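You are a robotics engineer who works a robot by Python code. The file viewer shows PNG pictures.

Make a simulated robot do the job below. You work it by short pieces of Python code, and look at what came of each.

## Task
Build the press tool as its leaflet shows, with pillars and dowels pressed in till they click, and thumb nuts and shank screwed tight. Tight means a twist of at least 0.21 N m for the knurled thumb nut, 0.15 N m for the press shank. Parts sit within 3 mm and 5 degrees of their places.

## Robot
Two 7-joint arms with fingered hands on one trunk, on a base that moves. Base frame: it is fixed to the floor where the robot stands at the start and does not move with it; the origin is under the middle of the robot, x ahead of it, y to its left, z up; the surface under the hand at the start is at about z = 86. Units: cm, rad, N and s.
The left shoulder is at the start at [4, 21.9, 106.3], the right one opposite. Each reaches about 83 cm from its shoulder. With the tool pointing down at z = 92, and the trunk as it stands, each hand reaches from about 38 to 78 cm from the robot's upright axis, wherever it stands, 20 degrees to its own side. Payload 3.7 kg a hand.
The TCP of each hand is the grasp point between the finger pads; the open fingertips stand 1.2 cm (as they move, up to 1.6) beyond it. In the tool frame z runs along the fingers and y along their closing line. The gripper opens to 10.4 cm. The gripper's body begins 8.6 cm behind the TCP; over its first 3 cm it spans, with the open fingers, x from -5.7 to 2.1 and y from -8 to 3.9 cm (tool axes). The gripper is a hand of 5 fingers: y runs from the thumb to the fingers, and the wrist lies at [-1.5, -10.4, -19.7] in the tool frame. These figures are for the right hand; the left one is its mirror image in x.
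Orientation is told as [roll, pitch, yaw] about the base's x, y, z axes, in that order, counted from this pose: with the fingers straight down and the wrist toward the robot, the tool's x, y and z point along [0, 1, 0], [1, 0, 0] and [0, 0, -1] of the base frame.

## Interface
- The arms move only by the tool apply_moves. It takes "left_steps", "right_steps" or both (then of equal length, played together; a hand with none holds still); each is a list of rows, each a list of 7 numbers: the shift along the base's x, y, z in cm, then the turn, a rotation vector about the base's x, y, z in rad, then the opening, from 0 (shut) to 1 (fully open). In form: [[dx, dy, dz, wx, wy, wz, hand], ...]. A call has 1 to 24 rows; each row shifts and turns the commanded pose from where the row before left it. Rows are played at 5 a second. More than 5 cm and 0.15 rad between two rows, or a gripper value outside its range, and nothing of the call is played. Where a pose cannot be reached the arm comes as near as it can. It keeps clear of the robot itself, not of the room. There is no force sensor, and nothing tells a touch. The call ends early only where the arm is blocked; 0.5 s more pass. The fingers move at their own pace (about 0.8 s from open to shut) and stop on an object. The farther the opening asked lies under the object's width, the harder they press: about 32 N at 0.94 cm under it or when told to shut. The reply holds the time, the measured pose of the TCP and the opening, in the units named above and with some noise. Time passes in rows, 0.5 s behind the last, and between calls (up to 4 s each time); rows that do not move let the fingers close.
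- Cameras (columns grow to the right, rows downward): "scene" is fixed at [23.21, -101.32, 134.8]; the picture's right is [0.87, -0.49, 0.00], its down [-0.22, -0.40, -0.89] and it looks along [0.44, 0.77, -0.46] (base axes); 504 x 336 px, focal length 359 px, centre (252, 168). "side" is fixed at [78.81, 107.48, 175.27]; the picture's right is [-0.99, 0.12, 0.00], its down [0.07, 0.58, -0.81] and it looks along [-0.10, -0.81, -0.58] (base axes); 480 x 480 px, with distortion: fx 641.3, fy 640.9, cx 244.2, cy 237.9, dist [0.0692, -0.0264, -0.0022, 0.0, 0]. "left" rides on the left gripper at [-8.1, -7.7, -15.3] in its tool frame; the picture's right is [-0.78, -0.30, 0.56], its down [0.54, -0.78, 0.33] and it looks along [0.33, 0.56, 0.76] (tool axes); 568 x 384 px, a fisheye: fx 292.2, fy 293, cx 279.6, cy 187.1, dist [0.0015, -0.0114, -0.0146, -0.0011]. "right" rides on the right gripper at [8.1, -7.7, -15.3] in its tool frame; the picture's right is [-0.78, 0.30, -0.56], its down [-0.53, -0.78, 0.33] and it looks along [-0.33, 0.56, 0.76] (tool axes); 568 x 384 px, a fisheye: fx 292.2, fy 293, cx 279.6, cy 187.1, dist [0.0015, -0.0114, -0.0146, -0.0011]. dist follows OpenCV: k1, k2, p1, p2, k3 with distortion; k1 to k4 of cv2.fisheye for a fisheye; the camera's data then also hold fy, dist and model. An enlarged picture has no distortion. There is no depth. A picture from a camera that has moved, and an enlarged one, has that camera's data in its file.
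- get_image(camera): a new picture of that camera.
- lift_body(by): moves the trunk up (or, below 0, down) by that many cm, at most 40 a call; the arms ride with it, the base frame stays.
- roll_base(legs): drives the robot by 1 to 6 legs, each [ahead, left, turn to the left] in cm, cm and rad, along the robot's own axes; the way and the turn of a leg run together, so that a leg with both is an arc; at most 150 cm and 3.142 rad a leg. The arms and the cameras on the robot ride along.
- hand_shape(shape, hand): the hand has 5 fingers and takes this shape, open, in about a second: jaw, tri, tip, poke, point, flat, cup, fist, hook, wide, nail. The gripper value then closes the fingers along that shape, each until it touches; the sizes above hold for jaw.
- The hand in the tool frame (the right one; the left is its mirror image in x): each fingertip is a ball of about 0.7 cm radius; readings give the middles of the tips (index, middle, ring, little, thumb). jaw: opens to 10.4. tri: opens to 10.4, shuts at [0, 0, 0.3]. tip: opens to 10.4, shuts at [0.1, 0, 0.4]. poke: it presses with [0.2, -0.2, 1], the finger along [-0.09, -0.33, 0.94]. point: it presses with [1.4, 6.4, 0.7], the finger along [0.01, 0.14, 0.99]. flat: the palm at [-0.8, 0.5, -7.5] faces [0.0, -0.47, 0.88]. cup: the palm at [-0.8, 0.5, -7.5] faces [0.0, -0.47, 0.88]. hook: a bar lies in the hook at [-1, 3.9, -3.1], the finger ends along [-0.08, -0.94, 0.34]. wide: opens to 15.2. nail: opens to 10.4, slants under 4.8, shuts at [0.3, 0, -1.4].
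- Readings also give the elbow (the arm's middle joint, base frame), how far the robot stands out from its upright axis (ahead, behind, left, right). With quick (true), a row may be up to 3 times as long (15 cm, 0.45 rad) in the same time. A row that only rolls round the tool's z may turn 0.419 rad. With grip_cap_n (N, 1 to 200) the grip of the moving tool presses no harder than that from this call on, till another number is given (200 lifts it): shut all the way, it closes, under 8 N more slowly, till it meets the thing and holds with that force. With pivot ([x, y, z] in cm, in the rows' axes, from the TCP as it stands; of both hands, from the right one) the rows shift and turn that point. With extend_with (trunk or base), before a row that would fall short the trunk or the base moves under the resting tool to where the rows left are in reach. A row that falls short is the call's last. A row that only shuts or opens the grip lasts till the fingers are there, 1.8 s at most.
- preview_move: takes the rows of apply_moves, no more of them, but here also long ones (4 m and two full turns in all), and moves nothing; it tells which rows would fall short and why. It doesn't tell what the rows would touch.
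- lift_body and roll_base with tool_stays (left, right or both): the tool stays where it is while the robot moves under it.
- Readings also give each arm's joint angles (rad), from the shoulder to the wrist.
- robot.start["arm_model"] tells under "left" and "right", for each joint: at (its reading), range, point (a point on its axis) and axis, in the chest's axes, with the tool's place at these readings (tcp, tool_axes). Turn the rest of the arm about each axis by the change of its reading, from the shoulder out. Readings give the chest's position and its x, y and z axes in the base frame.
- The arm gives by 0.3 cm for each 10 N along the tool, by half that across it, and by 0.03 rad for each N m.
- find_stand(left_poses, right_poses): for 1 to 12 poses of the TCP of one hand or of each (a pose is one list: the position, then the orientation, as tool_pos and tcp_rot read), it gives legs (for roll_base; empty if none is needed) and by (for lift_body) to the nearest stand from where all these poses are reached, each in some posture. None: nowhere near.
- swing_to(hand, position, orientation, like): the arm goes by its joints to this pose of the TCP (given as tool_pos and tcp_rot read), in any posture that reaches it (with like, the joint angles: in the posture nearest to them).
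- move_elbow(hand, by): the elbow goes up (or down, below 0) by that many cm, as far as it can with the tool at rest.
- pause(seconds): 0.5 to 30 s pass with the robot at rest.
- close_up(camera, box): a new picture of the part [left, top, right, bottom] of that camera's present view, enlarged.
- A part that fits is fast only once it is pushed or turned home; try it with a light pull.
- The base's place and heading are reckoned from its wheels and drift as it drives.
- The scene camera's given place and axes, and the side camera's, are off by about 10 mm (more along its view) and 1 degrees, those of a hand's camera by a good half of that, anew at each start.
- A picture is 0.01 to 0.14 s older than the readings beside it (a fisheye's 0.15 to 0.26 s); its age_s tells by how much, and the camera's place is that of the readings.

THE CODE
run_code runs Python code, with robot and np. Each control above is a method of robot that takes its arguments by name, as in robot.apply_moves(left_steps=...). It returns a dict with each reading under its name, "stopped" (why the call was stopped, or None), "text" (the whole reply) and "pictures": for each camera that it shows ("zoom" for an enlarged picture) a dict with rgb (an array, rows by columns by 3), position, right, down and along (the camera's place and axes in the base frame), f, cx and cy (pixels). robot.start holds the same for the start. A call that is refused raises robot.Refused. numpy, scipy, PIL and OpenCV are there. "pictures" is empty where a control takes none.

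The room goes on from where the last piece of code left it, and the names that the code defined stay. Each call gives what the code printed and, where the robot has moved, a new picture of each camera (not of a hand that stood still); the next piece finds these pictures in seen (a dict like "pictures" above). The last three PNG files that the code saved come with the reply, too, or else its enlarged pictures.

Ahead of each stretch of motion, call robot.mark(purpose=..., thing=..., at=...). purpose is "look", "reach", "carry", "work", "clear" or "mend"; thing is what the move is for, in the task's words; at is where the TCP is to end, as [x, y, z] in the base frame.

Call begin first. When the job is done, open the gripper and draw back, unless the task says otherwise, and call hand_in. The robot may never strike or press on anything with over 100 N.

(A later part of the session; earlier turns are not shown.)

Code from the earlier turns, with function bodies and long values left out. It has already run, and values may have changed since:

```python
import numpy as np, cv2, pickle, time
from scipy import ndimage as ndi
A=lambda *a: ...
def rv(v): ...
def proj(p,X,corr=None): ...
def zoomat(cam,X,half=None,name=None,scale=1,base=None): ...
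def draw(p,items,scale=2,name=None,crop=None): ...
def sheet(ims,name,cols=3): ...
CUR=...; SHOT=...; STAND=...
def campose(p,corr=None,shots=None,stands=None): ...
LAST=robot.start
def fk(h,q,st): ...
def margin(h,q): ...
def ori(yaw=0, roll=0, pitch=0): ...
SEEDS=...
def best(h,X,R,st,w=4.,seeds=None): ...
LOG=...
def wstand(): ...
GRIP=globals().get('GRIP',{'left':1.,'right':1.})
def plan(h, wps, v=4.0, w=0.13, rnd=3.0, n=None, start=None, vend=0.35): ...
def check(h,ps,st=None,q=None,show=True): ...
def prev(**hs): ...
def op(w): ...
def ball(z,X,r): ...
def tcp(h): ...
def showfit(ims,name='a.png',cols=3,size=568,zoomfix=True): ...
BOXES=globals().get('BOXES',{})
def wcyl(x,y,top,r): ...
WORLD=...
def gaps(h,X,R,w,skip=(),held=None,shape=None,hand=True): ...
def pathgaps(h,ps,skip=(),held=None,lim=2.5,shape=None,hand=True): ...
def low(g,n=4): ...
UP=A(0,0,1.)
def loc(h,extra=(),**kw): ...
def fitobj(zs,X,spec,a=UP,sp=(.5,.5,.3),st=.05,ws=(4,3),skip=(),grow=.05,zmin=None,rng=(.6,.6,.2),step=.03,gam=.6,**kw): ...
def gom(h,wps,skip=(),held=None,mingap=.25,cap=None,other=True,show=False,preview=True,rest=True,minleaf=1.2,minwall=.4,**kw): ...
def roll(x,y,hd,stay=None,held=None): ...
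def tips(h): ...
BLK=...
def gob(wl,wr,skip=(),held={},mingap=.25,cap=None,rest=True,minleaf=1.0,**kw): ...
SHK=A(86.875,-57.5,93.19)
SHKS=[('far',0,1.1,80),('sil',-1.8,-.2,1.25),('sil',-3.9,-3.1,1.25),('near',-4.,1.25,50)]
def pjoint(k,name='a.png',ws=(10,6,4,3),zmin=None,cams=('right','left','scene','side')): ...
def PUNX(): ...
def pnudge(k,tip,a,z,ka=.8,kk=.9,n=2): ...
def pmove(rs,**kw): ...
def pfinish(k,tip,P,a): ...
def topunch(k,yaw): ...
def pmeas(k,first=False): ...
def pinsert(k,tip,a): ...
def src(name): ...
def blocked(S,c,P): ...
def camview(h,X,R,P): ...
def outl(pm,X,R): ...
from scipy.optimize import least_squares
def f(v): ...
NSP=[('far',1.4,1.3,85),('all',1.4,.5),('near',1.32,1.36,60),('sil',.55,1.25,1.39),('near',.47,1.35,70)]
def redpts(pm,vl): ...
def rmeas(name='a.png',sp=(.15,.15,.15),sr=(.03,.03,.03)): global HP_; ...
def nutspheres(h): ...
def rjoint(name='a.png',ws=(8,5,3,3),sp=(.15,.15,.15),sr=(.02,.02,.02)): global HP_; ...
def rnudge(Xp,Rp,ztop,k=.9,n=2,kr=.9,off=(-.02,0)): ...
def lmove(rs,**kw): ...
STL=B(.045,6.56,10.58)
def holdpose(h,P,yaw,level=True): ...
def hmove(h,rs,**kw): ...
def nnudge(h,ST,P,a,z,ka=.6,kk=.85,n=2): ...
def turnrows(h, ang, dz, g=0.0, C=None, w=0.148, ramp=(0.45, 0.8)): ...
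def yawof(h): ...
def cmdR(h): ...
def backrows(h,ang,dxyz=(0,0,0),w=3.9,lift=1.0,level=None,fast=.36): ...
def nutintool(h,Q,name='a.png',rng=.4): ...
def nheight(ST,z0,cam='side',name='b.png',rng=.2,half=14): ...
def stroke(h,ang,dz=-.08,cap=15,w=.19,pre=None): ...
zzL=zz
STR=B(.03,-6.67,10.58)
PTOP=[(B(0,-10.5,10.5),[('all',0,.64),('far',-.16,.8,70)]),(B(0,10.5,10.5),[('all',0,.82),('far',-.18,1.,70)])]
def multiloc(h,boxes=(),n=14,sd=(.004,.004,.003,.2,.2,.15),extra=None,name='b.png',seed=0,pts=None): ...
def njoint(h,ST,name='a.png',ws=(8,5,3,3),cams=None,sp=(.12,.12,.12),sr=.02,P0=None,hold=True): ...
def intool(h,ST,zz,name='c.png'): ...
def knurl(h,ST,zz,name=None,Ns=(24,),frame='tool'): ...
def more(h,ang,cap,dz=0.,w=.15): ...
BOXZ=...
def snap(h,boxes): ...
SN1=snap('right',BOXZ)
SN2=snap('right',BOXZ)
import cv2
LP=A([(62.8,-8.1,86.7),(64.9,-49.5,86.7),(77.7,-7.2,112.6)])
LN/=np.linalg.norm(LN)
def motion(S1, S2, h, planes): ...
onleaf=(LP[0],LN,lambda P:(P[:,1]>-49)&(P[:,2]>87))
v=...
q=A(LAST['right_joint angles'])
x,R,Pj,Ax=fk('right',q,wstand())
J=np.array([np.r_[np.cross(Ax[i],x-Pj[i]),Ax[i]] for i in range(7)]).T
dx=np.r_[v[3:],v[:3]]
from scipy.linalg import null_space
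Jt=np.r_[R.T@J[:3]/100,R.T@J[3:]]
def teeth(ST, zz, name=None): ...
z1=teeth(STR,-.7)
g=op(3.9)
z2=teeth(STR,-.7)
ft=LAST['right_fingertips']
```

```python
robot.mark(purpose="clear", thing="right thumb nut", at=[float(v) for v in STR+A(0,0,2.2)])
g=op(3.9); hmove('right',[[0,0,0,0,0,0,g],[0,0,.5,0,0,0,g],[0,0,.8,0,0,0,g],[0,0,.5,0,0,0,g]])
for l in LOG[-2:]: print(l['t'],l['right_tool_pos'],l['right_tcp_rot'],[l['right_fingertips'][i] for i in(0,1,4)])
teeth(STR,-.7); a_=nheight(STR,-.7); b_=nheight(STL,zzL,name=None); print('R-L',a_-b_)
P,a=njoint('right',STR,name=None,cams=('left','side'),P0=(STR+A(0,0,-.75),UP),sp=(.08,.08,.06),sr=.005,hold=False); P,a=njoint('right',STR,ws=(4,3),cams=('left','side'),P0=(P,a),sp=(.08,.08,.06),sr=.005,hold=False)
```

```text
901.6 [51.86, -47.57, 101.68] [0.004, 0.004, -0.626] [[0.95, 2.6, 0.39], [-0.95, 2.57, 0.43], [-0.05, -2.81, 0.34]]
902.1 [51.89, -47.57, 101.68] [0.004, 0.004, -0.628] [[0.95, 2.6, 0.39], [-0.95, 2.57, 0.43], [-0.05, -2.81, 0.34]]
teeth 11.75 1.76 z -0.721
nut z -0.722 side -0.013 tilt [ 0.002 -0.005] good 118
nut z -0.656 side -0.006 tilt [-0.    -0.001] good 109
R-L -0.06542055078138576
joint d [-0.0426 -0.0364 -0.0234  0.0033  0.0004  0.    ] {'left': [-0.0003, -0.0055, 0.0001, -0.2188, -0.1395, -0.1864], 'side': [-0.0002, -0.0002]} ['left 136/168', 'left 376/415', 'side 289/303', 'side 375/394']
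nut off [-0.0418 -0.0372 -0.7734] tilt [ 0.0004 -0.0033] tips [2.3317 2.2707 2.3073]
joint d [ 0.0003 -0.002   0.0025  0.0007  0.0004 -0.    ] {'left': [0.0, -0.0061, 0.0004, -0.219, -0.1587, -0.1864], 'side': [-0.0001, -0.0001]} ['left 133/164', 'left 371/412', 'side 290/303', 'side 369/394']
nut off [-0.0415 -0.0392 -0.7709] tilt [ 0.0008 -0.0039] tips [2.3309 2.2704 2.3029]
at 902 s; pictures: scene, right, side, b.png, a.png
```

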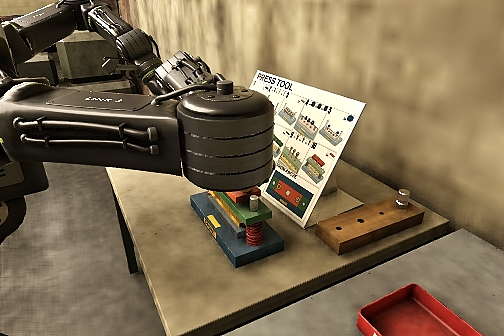

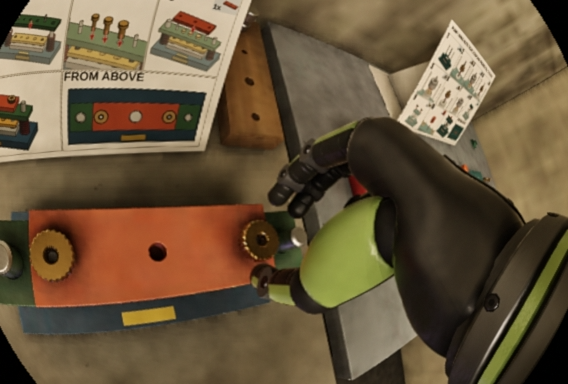

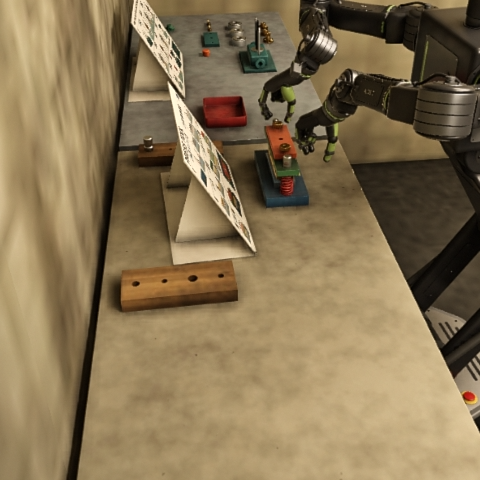

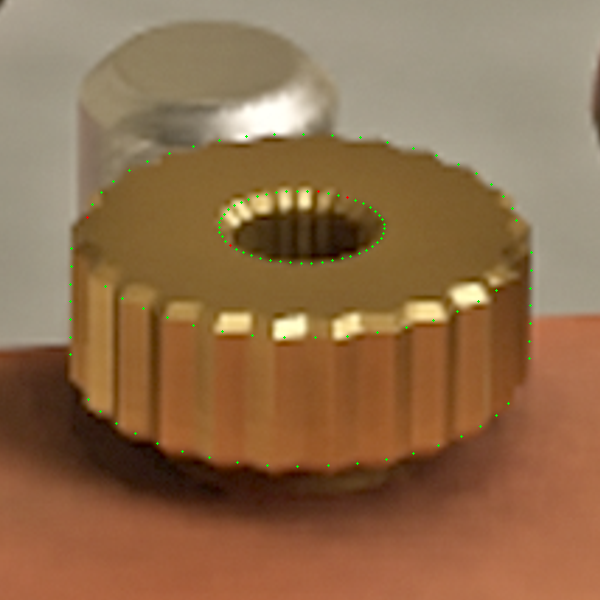

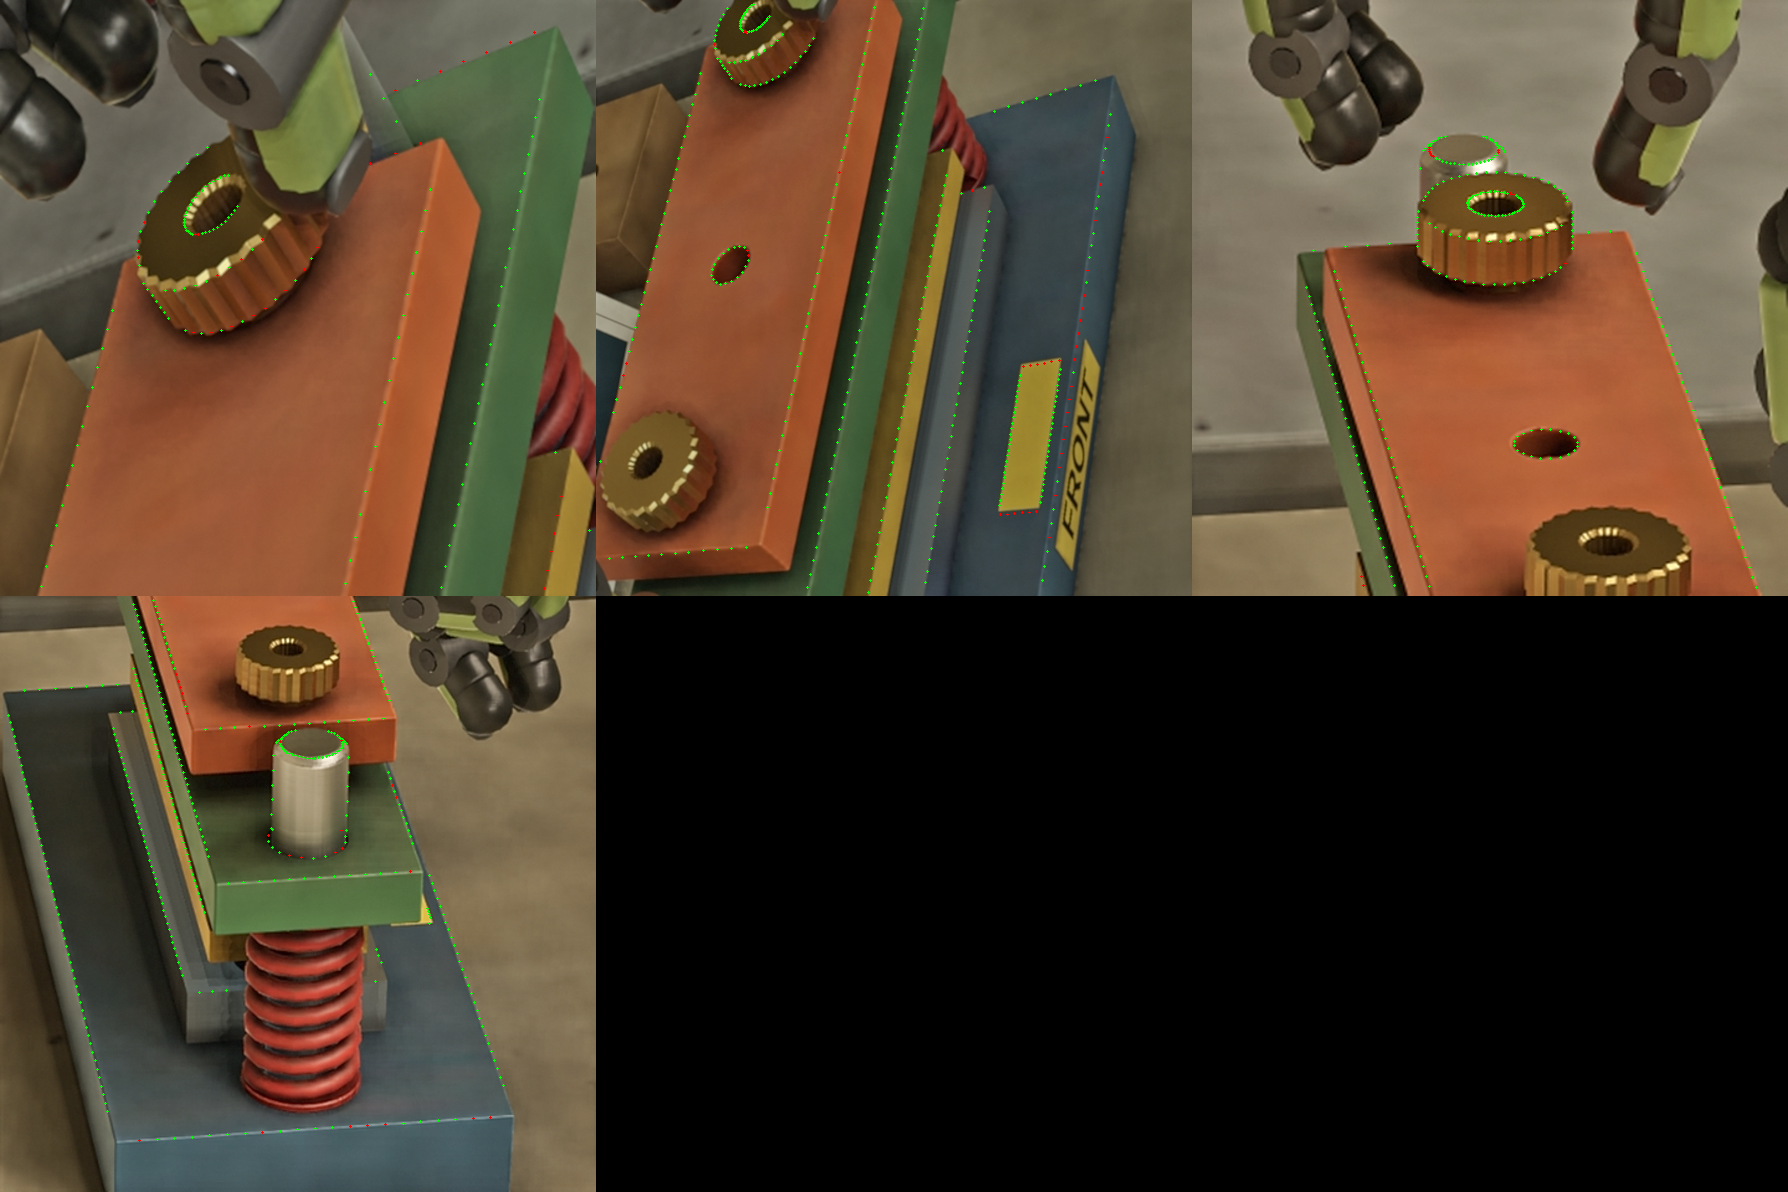

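```python
WORLD['nutR']=wcyl(STR[0]-.04,STR[1]-.03,STR[2]-.77+1.4,1.4); BOXES['nR']=(STR+A(0,0,.63),np.eye(3),(1.1,1.1,1.4)); zzR=-.72
X,R=tcp('right'); wr=[(X+A(0,0,1.2),None,None,1.5),(A(54,-54,103.3),ori(0),None),(A(57,-59,102.5),ori(30),None)]
pr=plan('right',wr,rnd=2); check('right',pr); pathgaps('right',pr); prev(right=pr)
st=wstand()+A(9,.6,0,0)
for yaw in(20,25,30,35,40):
    for dz in(0,3,5.5):
        Xs=SHK+A(0,0,-.6+dz); s_,q,c=best('right',Xs,ori(yaw),st,3.8,seeds=[A(LAST['right_joint angles']),SEEDS[0],SEEDS[1]]); print(yaw,dz,'%.1f'%s_,None if q is None else (round(margin('right',q).min(),2),round(c['leaf'],1),round(c['wall'],1)),low(gaps('right',Xs,ori(yaw),3.8,skip=('shank',)),3))
```

```text
right 12 rows {'leaf': (13.63, 12), 'wall': (35.25, 12), 'chest': (14.89, 0), 'armz': (115.4, 0), '-err': (-0.02, 1), 'jm': (0.14, 1)} q [ 1.571   1.4091 -1.5557  1.9324  1.5284 -0.9409  0.0826] elb [ 23.2811 -80.1581 121.7859]
gaps right {'nutR': (0.81, 0), 'PR': (1.48, 0), 'red': (1.61, 0), 'studR': (1.94, 0)}
preview: ['every row is in reach']
20 0 1.1 (np.float64(0.85), np.float64(1.1), np.float64(5.2)) {'leaf': 1.09, 'blockB': 2.31, 'wall': 5.21}
20 3 1.5 (np.float64(0.89), np.float64(1.5), np.float64(5.2)) {'leaf': 1.46, 'wall': 5.21, 'blockB': 5.31}
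20 5.5 2.1 (np.float64(0.91), np.float64(2.1), np.float64(5.2)) {'leaf': 2.12, 'wall': 5.21, 'blockB': 7.81}
25 0 2.0 (np.float64(0.79), np.float64(2.0), np.float64(5.3)) {'leaf': 2.0, 'blockB': 2.31, 'wall': 5.31}
25 3 2.4 (np.float64(0.83), np.float64(2.4), np.float64(5.3)) {'leaf': 2.41, 'blockB': 5.31, 'wall': 5.31}
25 5.5 3.0 (np.float64(0.85), np.float64(3.0), np.float64(5.3)) {'leaf': 3.05, 'wall': 5.31, 'blockB': 7.81}
30 0 2.9 (np.float64(0.72), np.float64(2.9), np.float64(5.4)) {'blockB': 2.31, 'leaf': 2.94, 'wall': 5.44}
30 3 3.4 (np.float64(0.76), np.float64(3.4), np.float64(5.4)) {'leaf': 3.37, 'blockB': 5.31, 'wall': 5.44}
30 5.5 4.0 (np.float64(0.79), np.float64(4.0), np.float64(5.4)) {'leaf': 3.97, 'wall': 5.44, 'blockB': 7.81}
35 0 3.9 (np.float64(0.64), np.float64(3.9), np.float64(5.3)) {'blockB': 2.31, 'leaf': 3.9, 'wall': 5.25}
35 3 4.3 (np.float64(0.68), np.float64(4.3), np.float64(5.3)) {'leaf': 4.32, 'wall': 5.25, 'blockB': 5.31}
35 5.5 4.9 (np.float64(0.71), np.float64(4.9), np.float64(5.3)) {'leaf': 4.88, 'wall': 5.25, 'blockB': 7.81}
40 0 4.9 (np.float64(0.53), np.float64(4.9), np.float64(5.1)) {'blockB': 2.31, 'leaf': 4.87, 'wall': 5.08}
40 3 5.3 (np.float64(0.59), np.float64(5.3), np.float64(5.1)) {'wall': 5.08, 'leaf': 5.27, 'blockB': 5.31}
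40 5.5 5.8 (np.float64(0.61), np.float64(5.8), np.float64(5.1)) {'wall': 5.08, 'leaf': 5.8, 'blockB': 7.81}
at 902 s; pictures: scene, side
```

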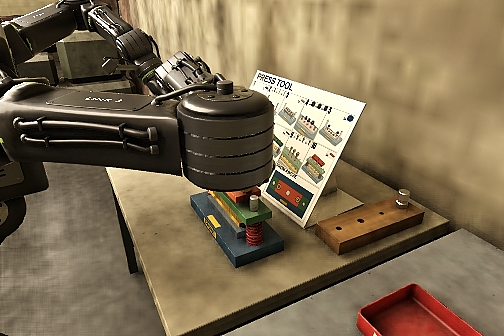

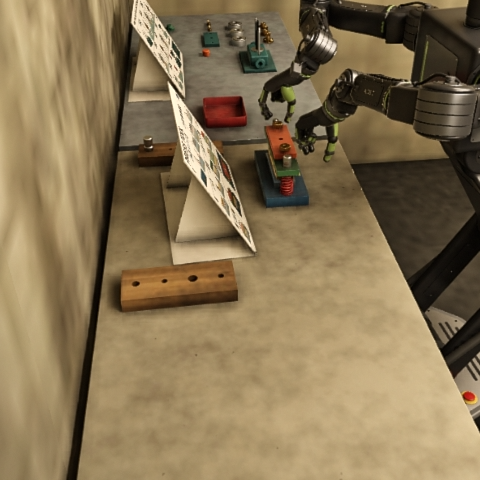

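```python
np.set_printoptions(precision=3,suppress=True,linewidth=160)
robot.mark(purpose="reach", thing="press shank", at=[float(v) for v in SHK+A(0,0,-.6)])
wr=[(X+A(0,0,1.2),None,None,1.5),(A(54,-54,103.3),ori(0),None),(A(58,-59.5,102.5),ori(35),None)]
gom('right',wr,rnd=2,rest=False)
s_=wstand(); roll(s_[0]+8.8*np.cos(s_[3]),s_[1]+8.8*np.sin(s_[3]),np.degrees(s_[3]))
multiloc('left',sd=(.004,.004,.004,.3,.3,.15),name='a.png'); multiloc('right',sd=(.004,.004,.004,.3,.3,.15),name='b.png',extra=PTOP+[BLK])
```

```text
right 12 rows {'leaf': (13.13, 12), 'wall': (34.08, 12), 'chest': (14.89, 0), 'armz': (115.4, 0), '-err': (-0.02, 1), 'jm': (0.14, 1)} q [ 1.567  1.382 -1.551  1.849  1.633 -0.942 -0.095] elb [ 24.098 -79.901 121.761]
gaps right {'nutR': (0.81, 0), 'PR': (1.48, 0), 'red': (1.61, 0), 'studR': (1.94, 0)}
arm-arm (7.6, 0)
preview: ['every row is in reach']
at [ 58.232 -59.271 102.796] want [ 58.  -59.5 102.5] q [1.508, 1.363, -1.48, 1.85, 1.6, -0.974, -0.065] w 3.88
leg [ 8.8 -0.   0. ]
left ends [ 55.156 -22.856 103.007] {'jm': 3.19, 'PL': 4.02, 'err': 5.0, 'green': 5.85, 'nutL': 6.62}
right ends [ 67.012 -58.682 102.796] {'err': 5.0, 'jm': 6.63, 'leaf': 7.57, 'aleaf': 7.64, 'green': 8.3}
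t 907.4 stopped None chest [17.73, -27.8, 122.22]
  left [55.45, -23.13, 103.05] [0.0, 0.004, -0.975] w 4.17 q [1.897, 0.674, -1.911, 2.196, 1.326, -0.756, 0.63] elb [44.05, 14.12, 129.88]
  right [66.78, -59.18, 102.8] [-0.006, 0.017, 0.597] w 3.88 q [1.508, 1.363, -1.48, 1.854, 1.597, -0.974, -0.061] elb [32.82, -79.3, 122.04]
stand [ 17.583 -27.835 122.24    0.065] 3.7037661468893313
multiloc left [ 0.    -0.01  -0.004 -0.591 -0.032  0.082] good 419/483 [ 54.917 -23.025 103.231]
multiloc right [ 0.002  0.004 -0.003 -0.483 -0.235  0.014] good 262/314 [ 66.577 -58.949 102.797]
at 908 s; pictures: scene, right, left, side, a.png, b.png
```

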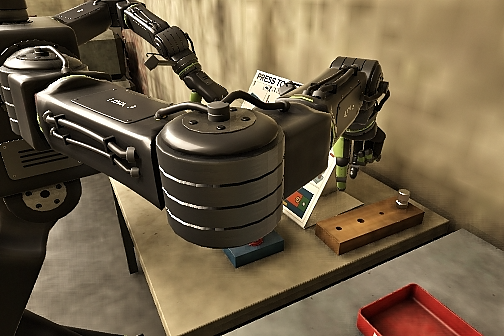

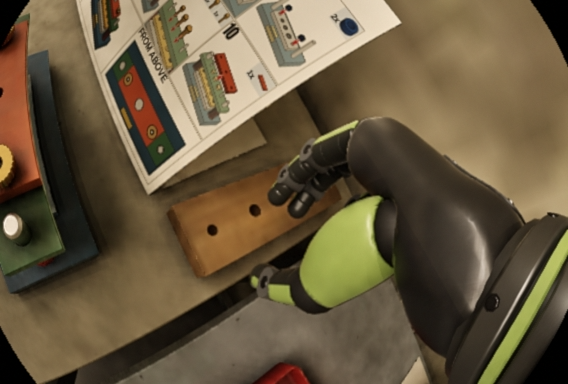

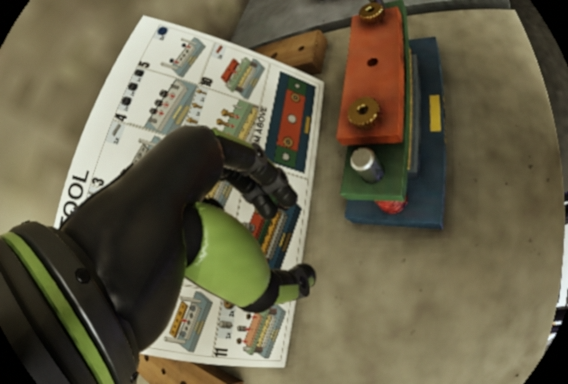

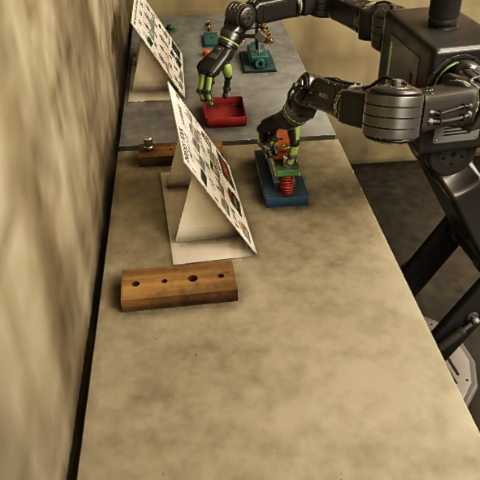

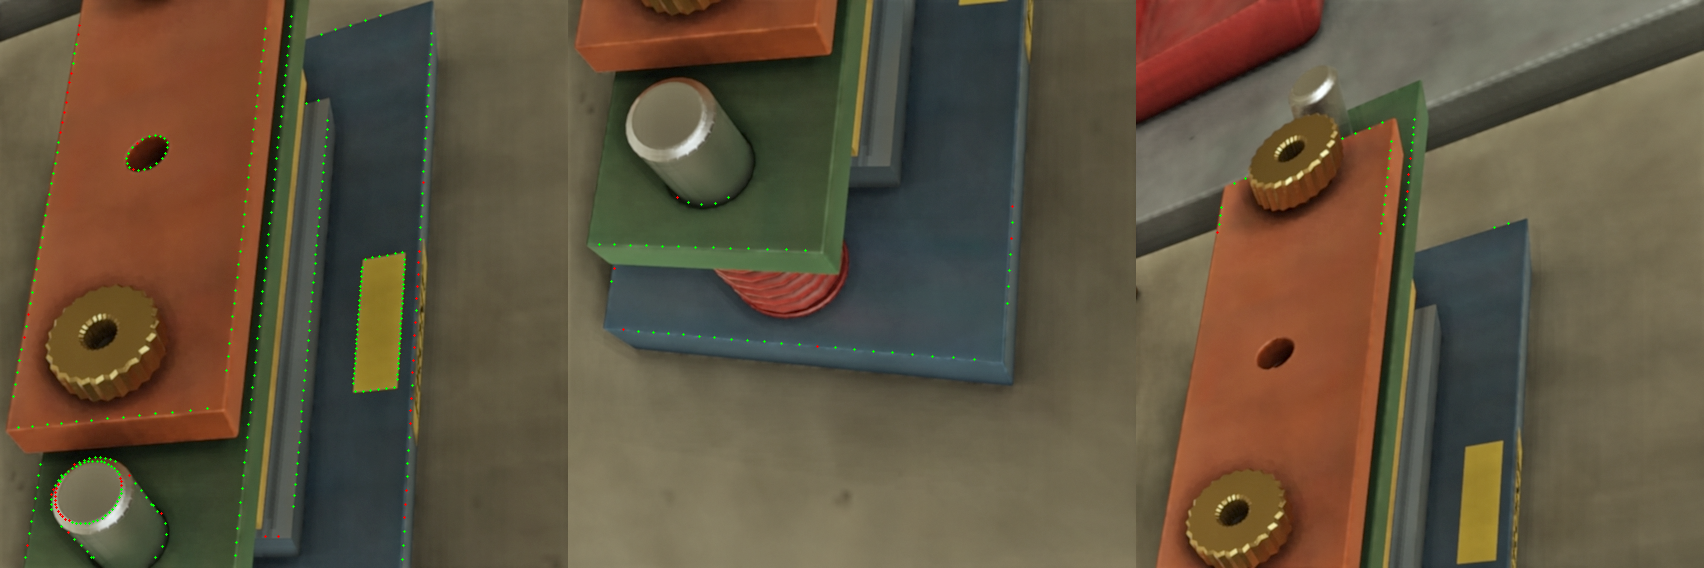

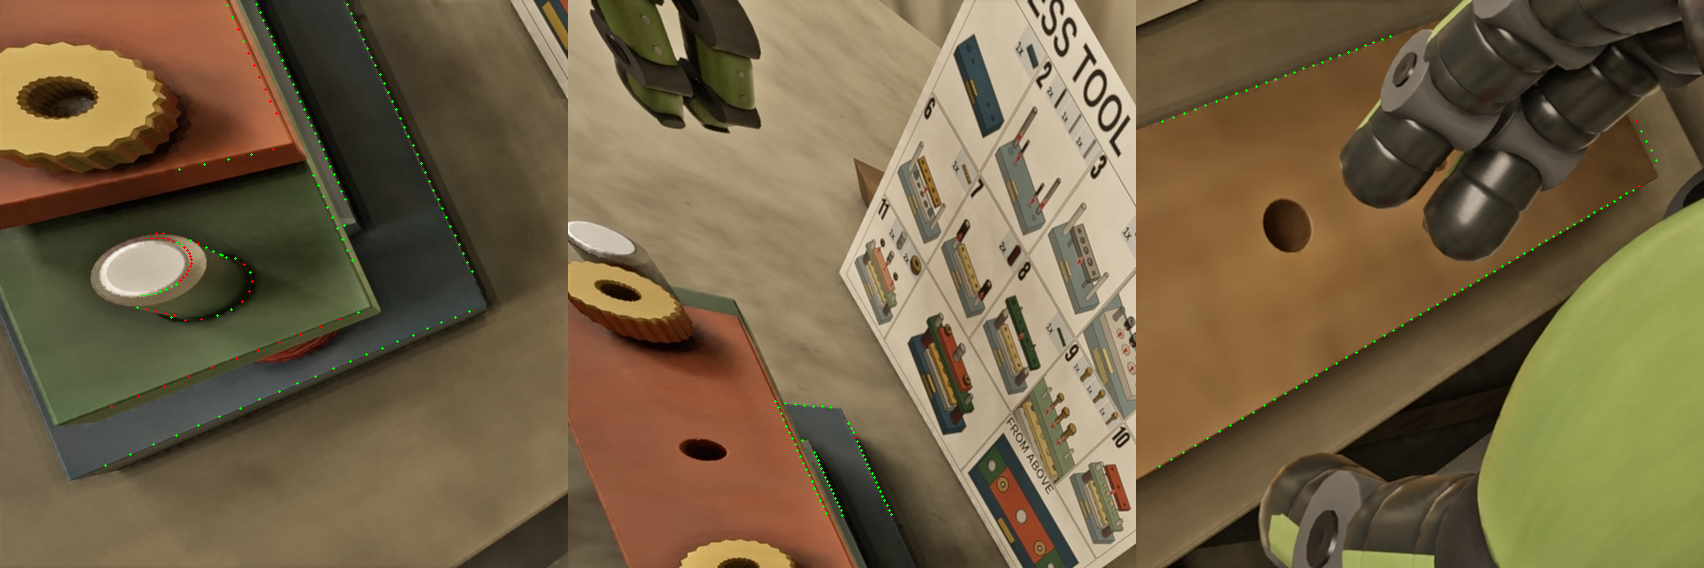

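```python
STAND[CUR['stand']][:2]+=A(-.52,-.14)
for h in('left','right'): SHOT[CUR[h]][3:5]-=A(-.52,-.14); print(h,tcp(h)[0],SHOT[CUR[h]])
NLP=STL+A(-.02,-.02,-.7); Rl=ori(22); Xl=NLP+A(0,0,2.3)-Rl@A(-.06,-.03,0)
wl=[(A(53.2,-30,103),ori(-10),None),(Xl+A(0,0,1.),ori(16),None),(Xl,Rl,op(3.9),1.)]
Rs_=ori(35); Xs=SHK+A(0,0,2.4)-Rs_@A(0,-.12,0)
wr=[(A(80,-58.5,100),Rs_,op(3.8)),(Xs+A(0,0,1.5),Rs_,None),(Xs,Rs_,op(3.8),1.2)]
robot.mark(purpose="reach", thing="left thumb nut (left hand) and press shank (right hand)", at=[float(v) for v in NLP+A(0,0,1.2)])
gob(wl,wr,rnd=2)
multiloc('left',name=None); P,a=njoint('left',STL,name=None,cams=('left','side'),P0=(NLP,UP),sp=(.05,.05,.04),sr=.005,hold=False); P,a=njoint('left',STL,ws=(4,3),cams=('left','side'),P0=(P,a),sp=(.05,.05,.04),sr=.005,hold=False); X,R=tcp('left'); print((P-X)@R,X-P,R[:,2])
Q2=nutintool('left',P,name='b.png',rng=.5)
```

```text
left [ 54.916 -23.021 103.231] [ 0.    -0.01  -0.004 -0.071  0.108  0.082]
right [ 66.576 -58.945 102.797] [ 0.002  0.004 -0.003  0.037 -0.095  0.014]
left 13 rows {'leaf': (12.76, 2), 'wall': (37.76, 0), 'chest': (5.3, 13), 'armz': (115.68, 13), '-err': (-0.0, 13), 'jm': (0.26, 4)} q [ 1.8   -0.129 -1.778  1.93   1.253 -1.735  2.366] elb [ 50.327  -9.731 128.989]
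gaps left {'nutL': (0.67, 13), 'red': (1.27, 13), 'PL': (1.65, 13), 'studL': (1.86, 13)}
right 13 rows {'leaf': (4.23, 13), 'wall': (5.16, 12), 'chest': (12.57, 13), 'armz': (110.32, 13), '-err': (-0.01, 10), 'jm': (0.58, 13)} q [ 1.395  0.616 -1.41   0.617  1.838 -0.956 -0.694] elb [ 50.056 -64.392 117.977]
gaps right {'shank': (1.73, 13)}
arm-arm (8.6, 13)
preview: ['every row is in reach']
left at [ 51.933 -34.3   100.748] want [ 52.019 -34.021 100.956] q [1.676, -0.101, -1.7, 1.95, 1.155, -1.854, 2.335]
right at [ 86.849 -57.415  95.534] want [ 86.973 -57.431  95.59 ] q [1.395, 0.641, -1.405, 0.668, 1.813, -0.949, -0.661]
multiloc left [ 0.005  0.001 -0.001  0.291  0.136 -0.119] good 283/465 [ 52.222 -34.162 100.627]
joint d [-0.016  0.012 -0.009  0.001  0.004  0.   ] {'left': [0.0136, -0.0062, -0.0005, 0.2994, 0.2986, -0.2963], 'side': [-0.0002, -0.0002]} ['left 138/188', 'left 142/222', 'side 308/349', 'side 456/468']
nut off [-0.035 -0.008 -0.709] tilt [ 0.004 -0.001] tips [1.362 1.362 1.488]
joint d [-0.009 -0.04  -0.01   0.001 -0.    -0.   ] {'left': [0.0181, -0.0083, 0.002, 0.2793, 0.2344, -0.2807], 'side': [-0.0001, -0.0002]} ['left 143/189', 'left 148/225', 'side 284/342', 'side 449/465']
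nut off [-0.044 -0.048 -0.719] tilt [ 0.004 -0.002] tips [1.392 1.396 1.503]
[ 0.026 -0.239  1.822] [0.221 0.051 1.824] [ 0.005  0.008 -1.   ]
fit [ 51.997 -34.12   98.632   0.001   0.002] ['left 79/115']
in tool [ 0.017 -0.233  1.826] world shift wanted [-0.213 -0.056]
at 912 s; pictures: scene, right, left, side, a.png, b.png
```

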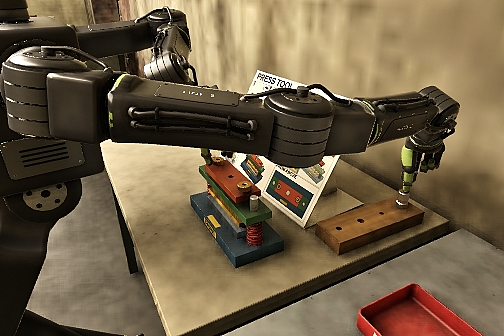

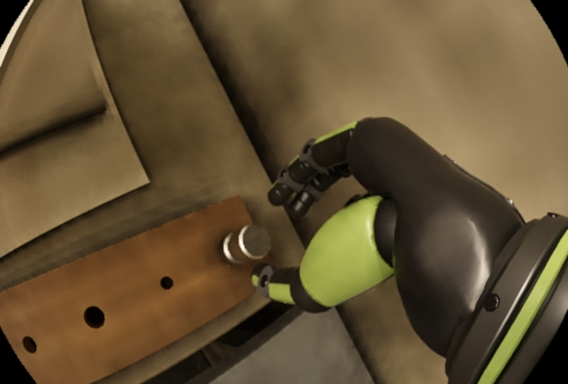

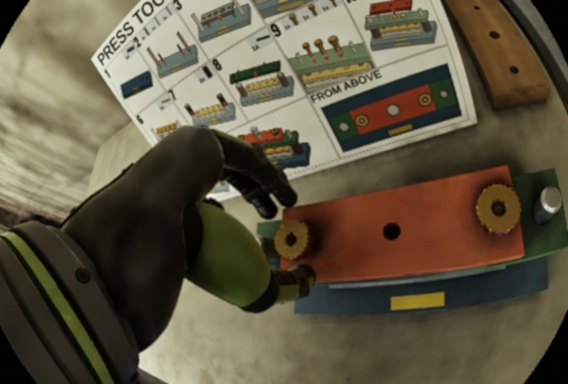

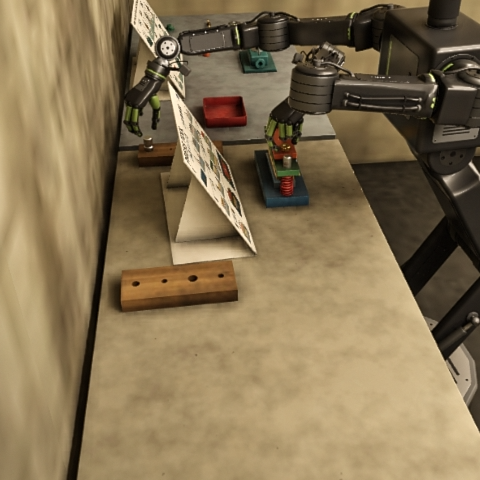

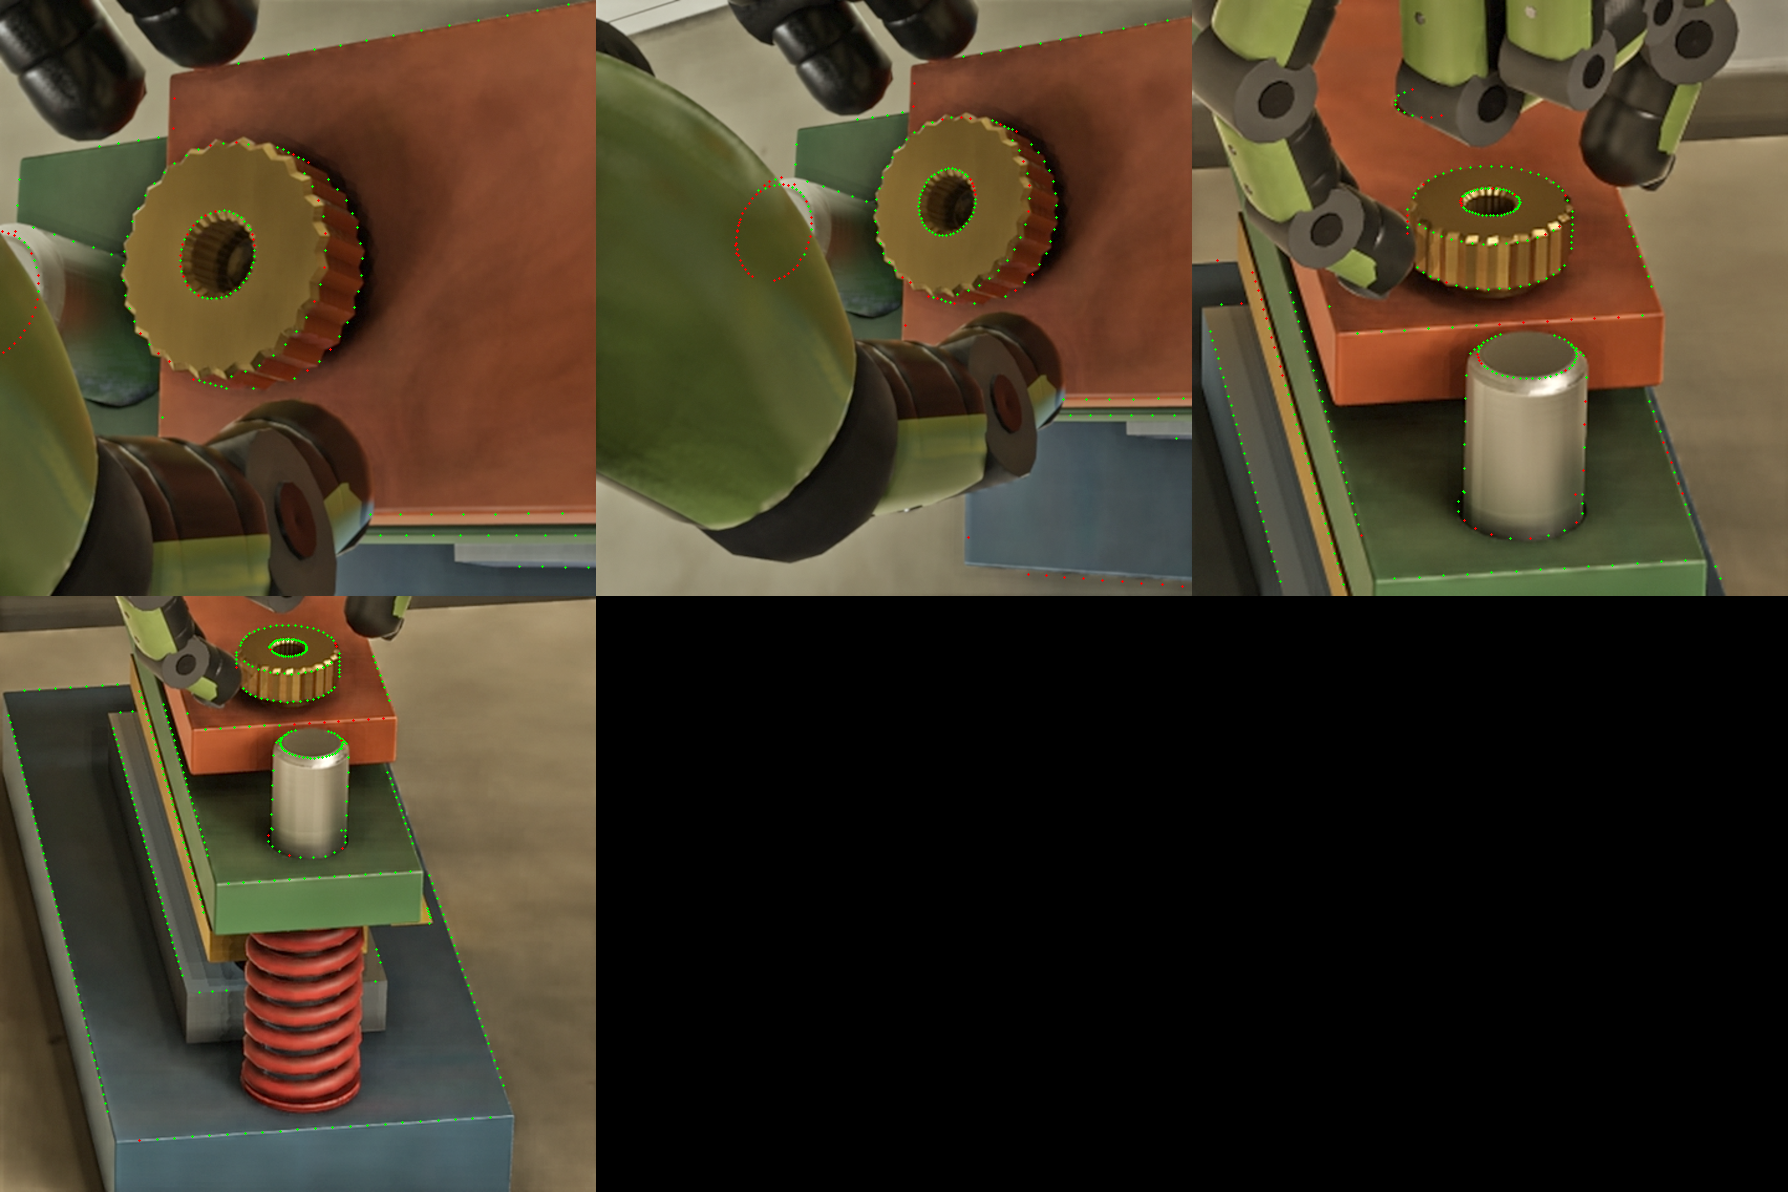

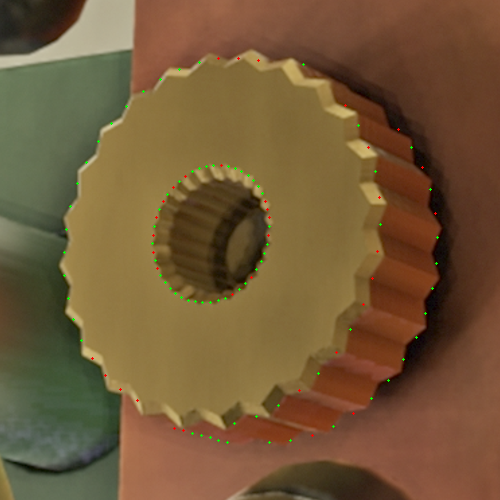

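```python
z=zoomat('side',P+A(0,0,1.3),22); im1=draw(z,[('loop',ball(z,p,.67),(0,255,255)) for p in tips('left')],1.6)
z=zoomat('scene',P+A(0,0,1.3),22); im2=draw(z,[('loop',ball(z,p,.67),(0,255,255)) for p in tips('left')],1.6); sheet([im1,im2],'b.png',2)
PL_=P.copy()
loc('right',base=False,extra=[BLK],name='c.png')
SHS=[('far',0,1.1,85),('near',0,1.1,70),('near',-.15,1.25,60),('sil',-1.8,-.2,1.25),('near',-1.95,1.25,55),('sil',-3.9,-3.1,1.25),('near',-4.0,1.25,50)]
zs=[zoomat('right',SHK-A(0,0,2),45),zoomat('scene',SHK-A(0,0,2),22),zoomat('side',SHK-A(0,0,2),20)]
PS,a,ims=fitobj(zs,SHK,SHKS,sp=(.3,.3,.1),st=.01,rng=(.5,.5,.15),skip=('shank',)); showfit(ims,size=600); X,R=tcp('right'); print(PS-SHK,a,(PS-X)@R)
```

```text
located right d [ 0.233 -0.108  0.004] [ 0.    -0.003  0.002] good 95/103 tcp [ 87.083 -57.521  95.539]
fit [ 86.895 -57.475  93.221  -0.005  -0.001] ['right 62/81', 'scene 60/70', 'side 71/81']
[0.02  0.025 0.031] [-0.005 -0.001  1.   ] [ 0.153 -0.134  2.316]
at 912 s; pictures: b.png, c.png, a.png
```

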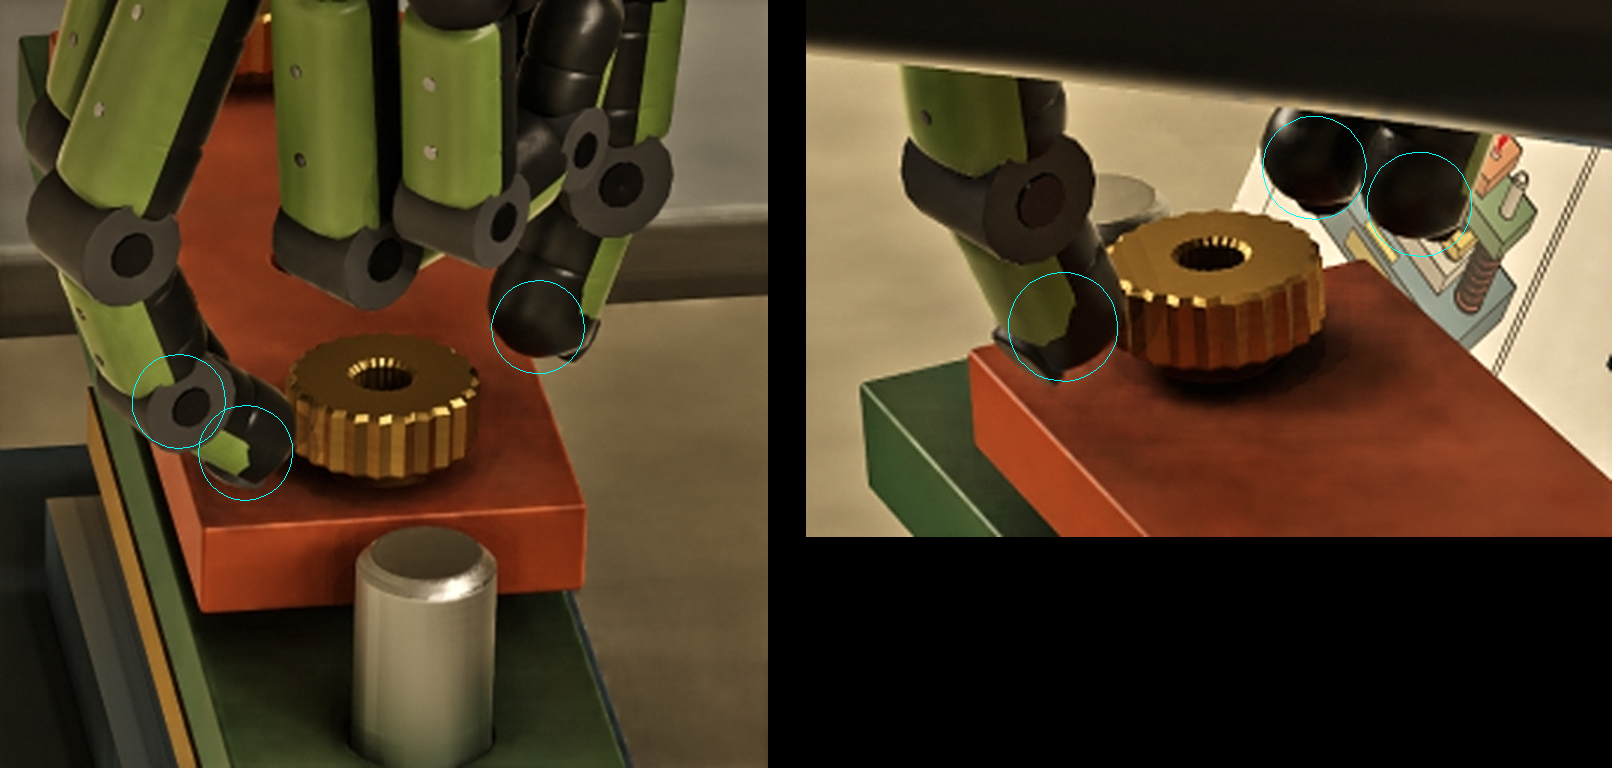

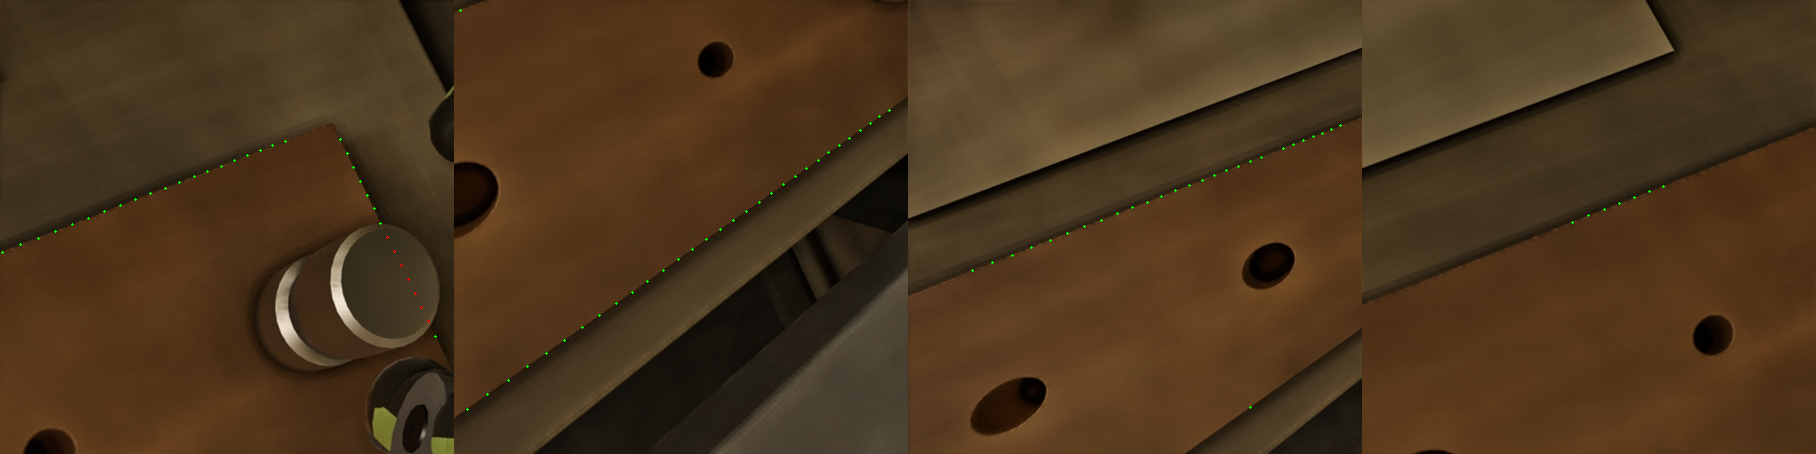

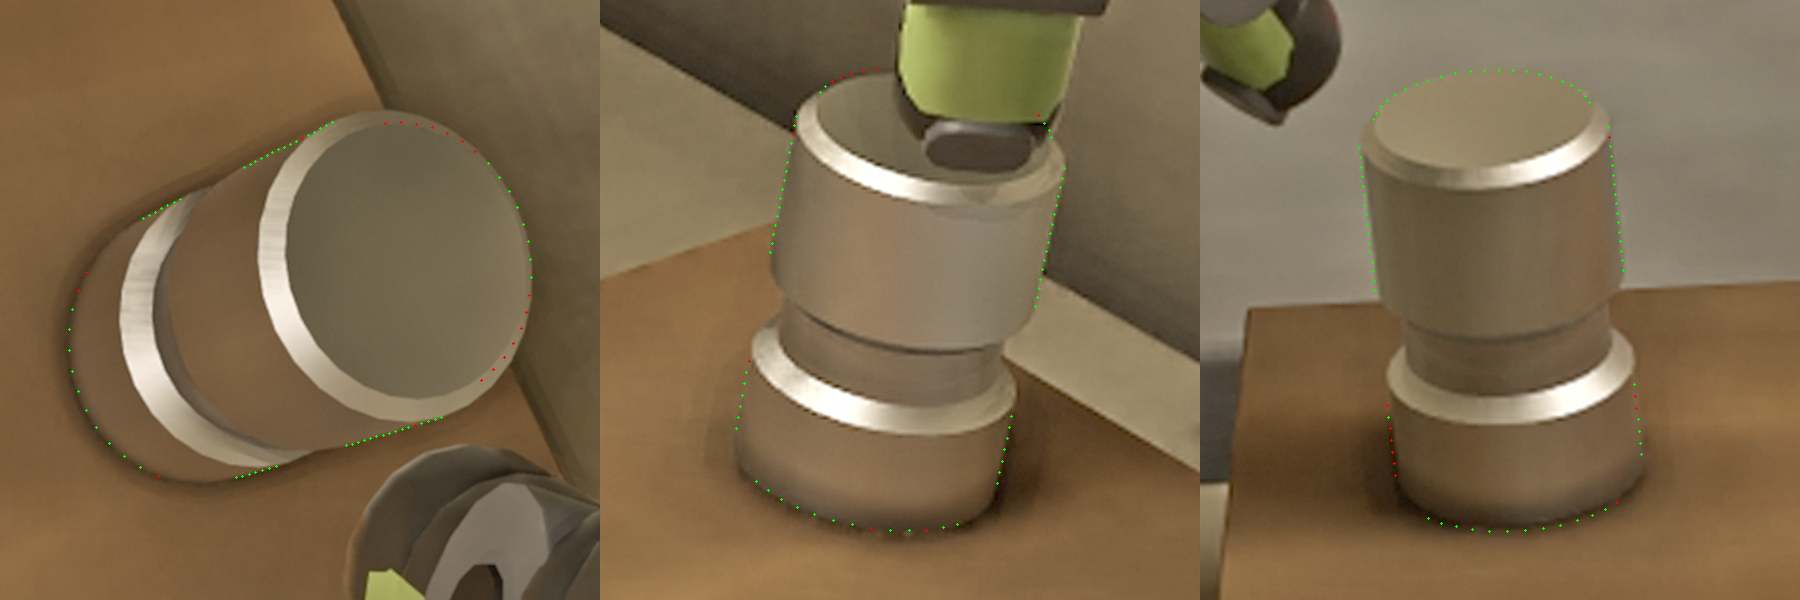

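```python
robot.mark(purpose="work", thing="left thumb nut", at=[float(v) for v in PL_+A(0,0,1.2)])
X,R=tcp('left'); d=R@A(.14,-.1,.72); g=op(3.9); z0=teeth(STL,-.66); knurl('left',STL,-.72)
hmove('left',[[d[0]*.7,d[1]*.7,d[2]*.45,0,0,0,g],[d[0]*.3,d[1]*.3,d[2]*.55,0,0,0,g]],rest=False); GRIP['left']=g
stroke('left',-np.radians(127.5),w=.19,dz=-.04); knurl('left',STL,-.76,name='a.png'); print(LAST['left_tool_pos'])
z=zoomat('scene',PL_+A(0,0,1),22); z2=zoomat('side',PL_+A(0,0,1),22); sheet([z,z2],'b.png',2)
```

```text
teeth 13.86 5.66 z -0.657
knurl N 24 phase in hand 11.0 in world 3.1 score 0.80 (mean 0.49) yaw 22.1
15 rows, end yaw -104.9 q [1.618, 0.323, -1.684, 1.812, 1.895, -0.876, -0.541] tips [[-0.96, 1.77, 0.46], [0.97, 0.81, 0.32], [0.28, -1.56, 0.29]]
knurl N 24 phase in hand 0.5 in world 0.6 score 0.75 (mean 0.45) yaw -104.9
[52.95, -34.25, 100.18]
at 917 s; pictures: scene, left, side, a.png, b.png
```

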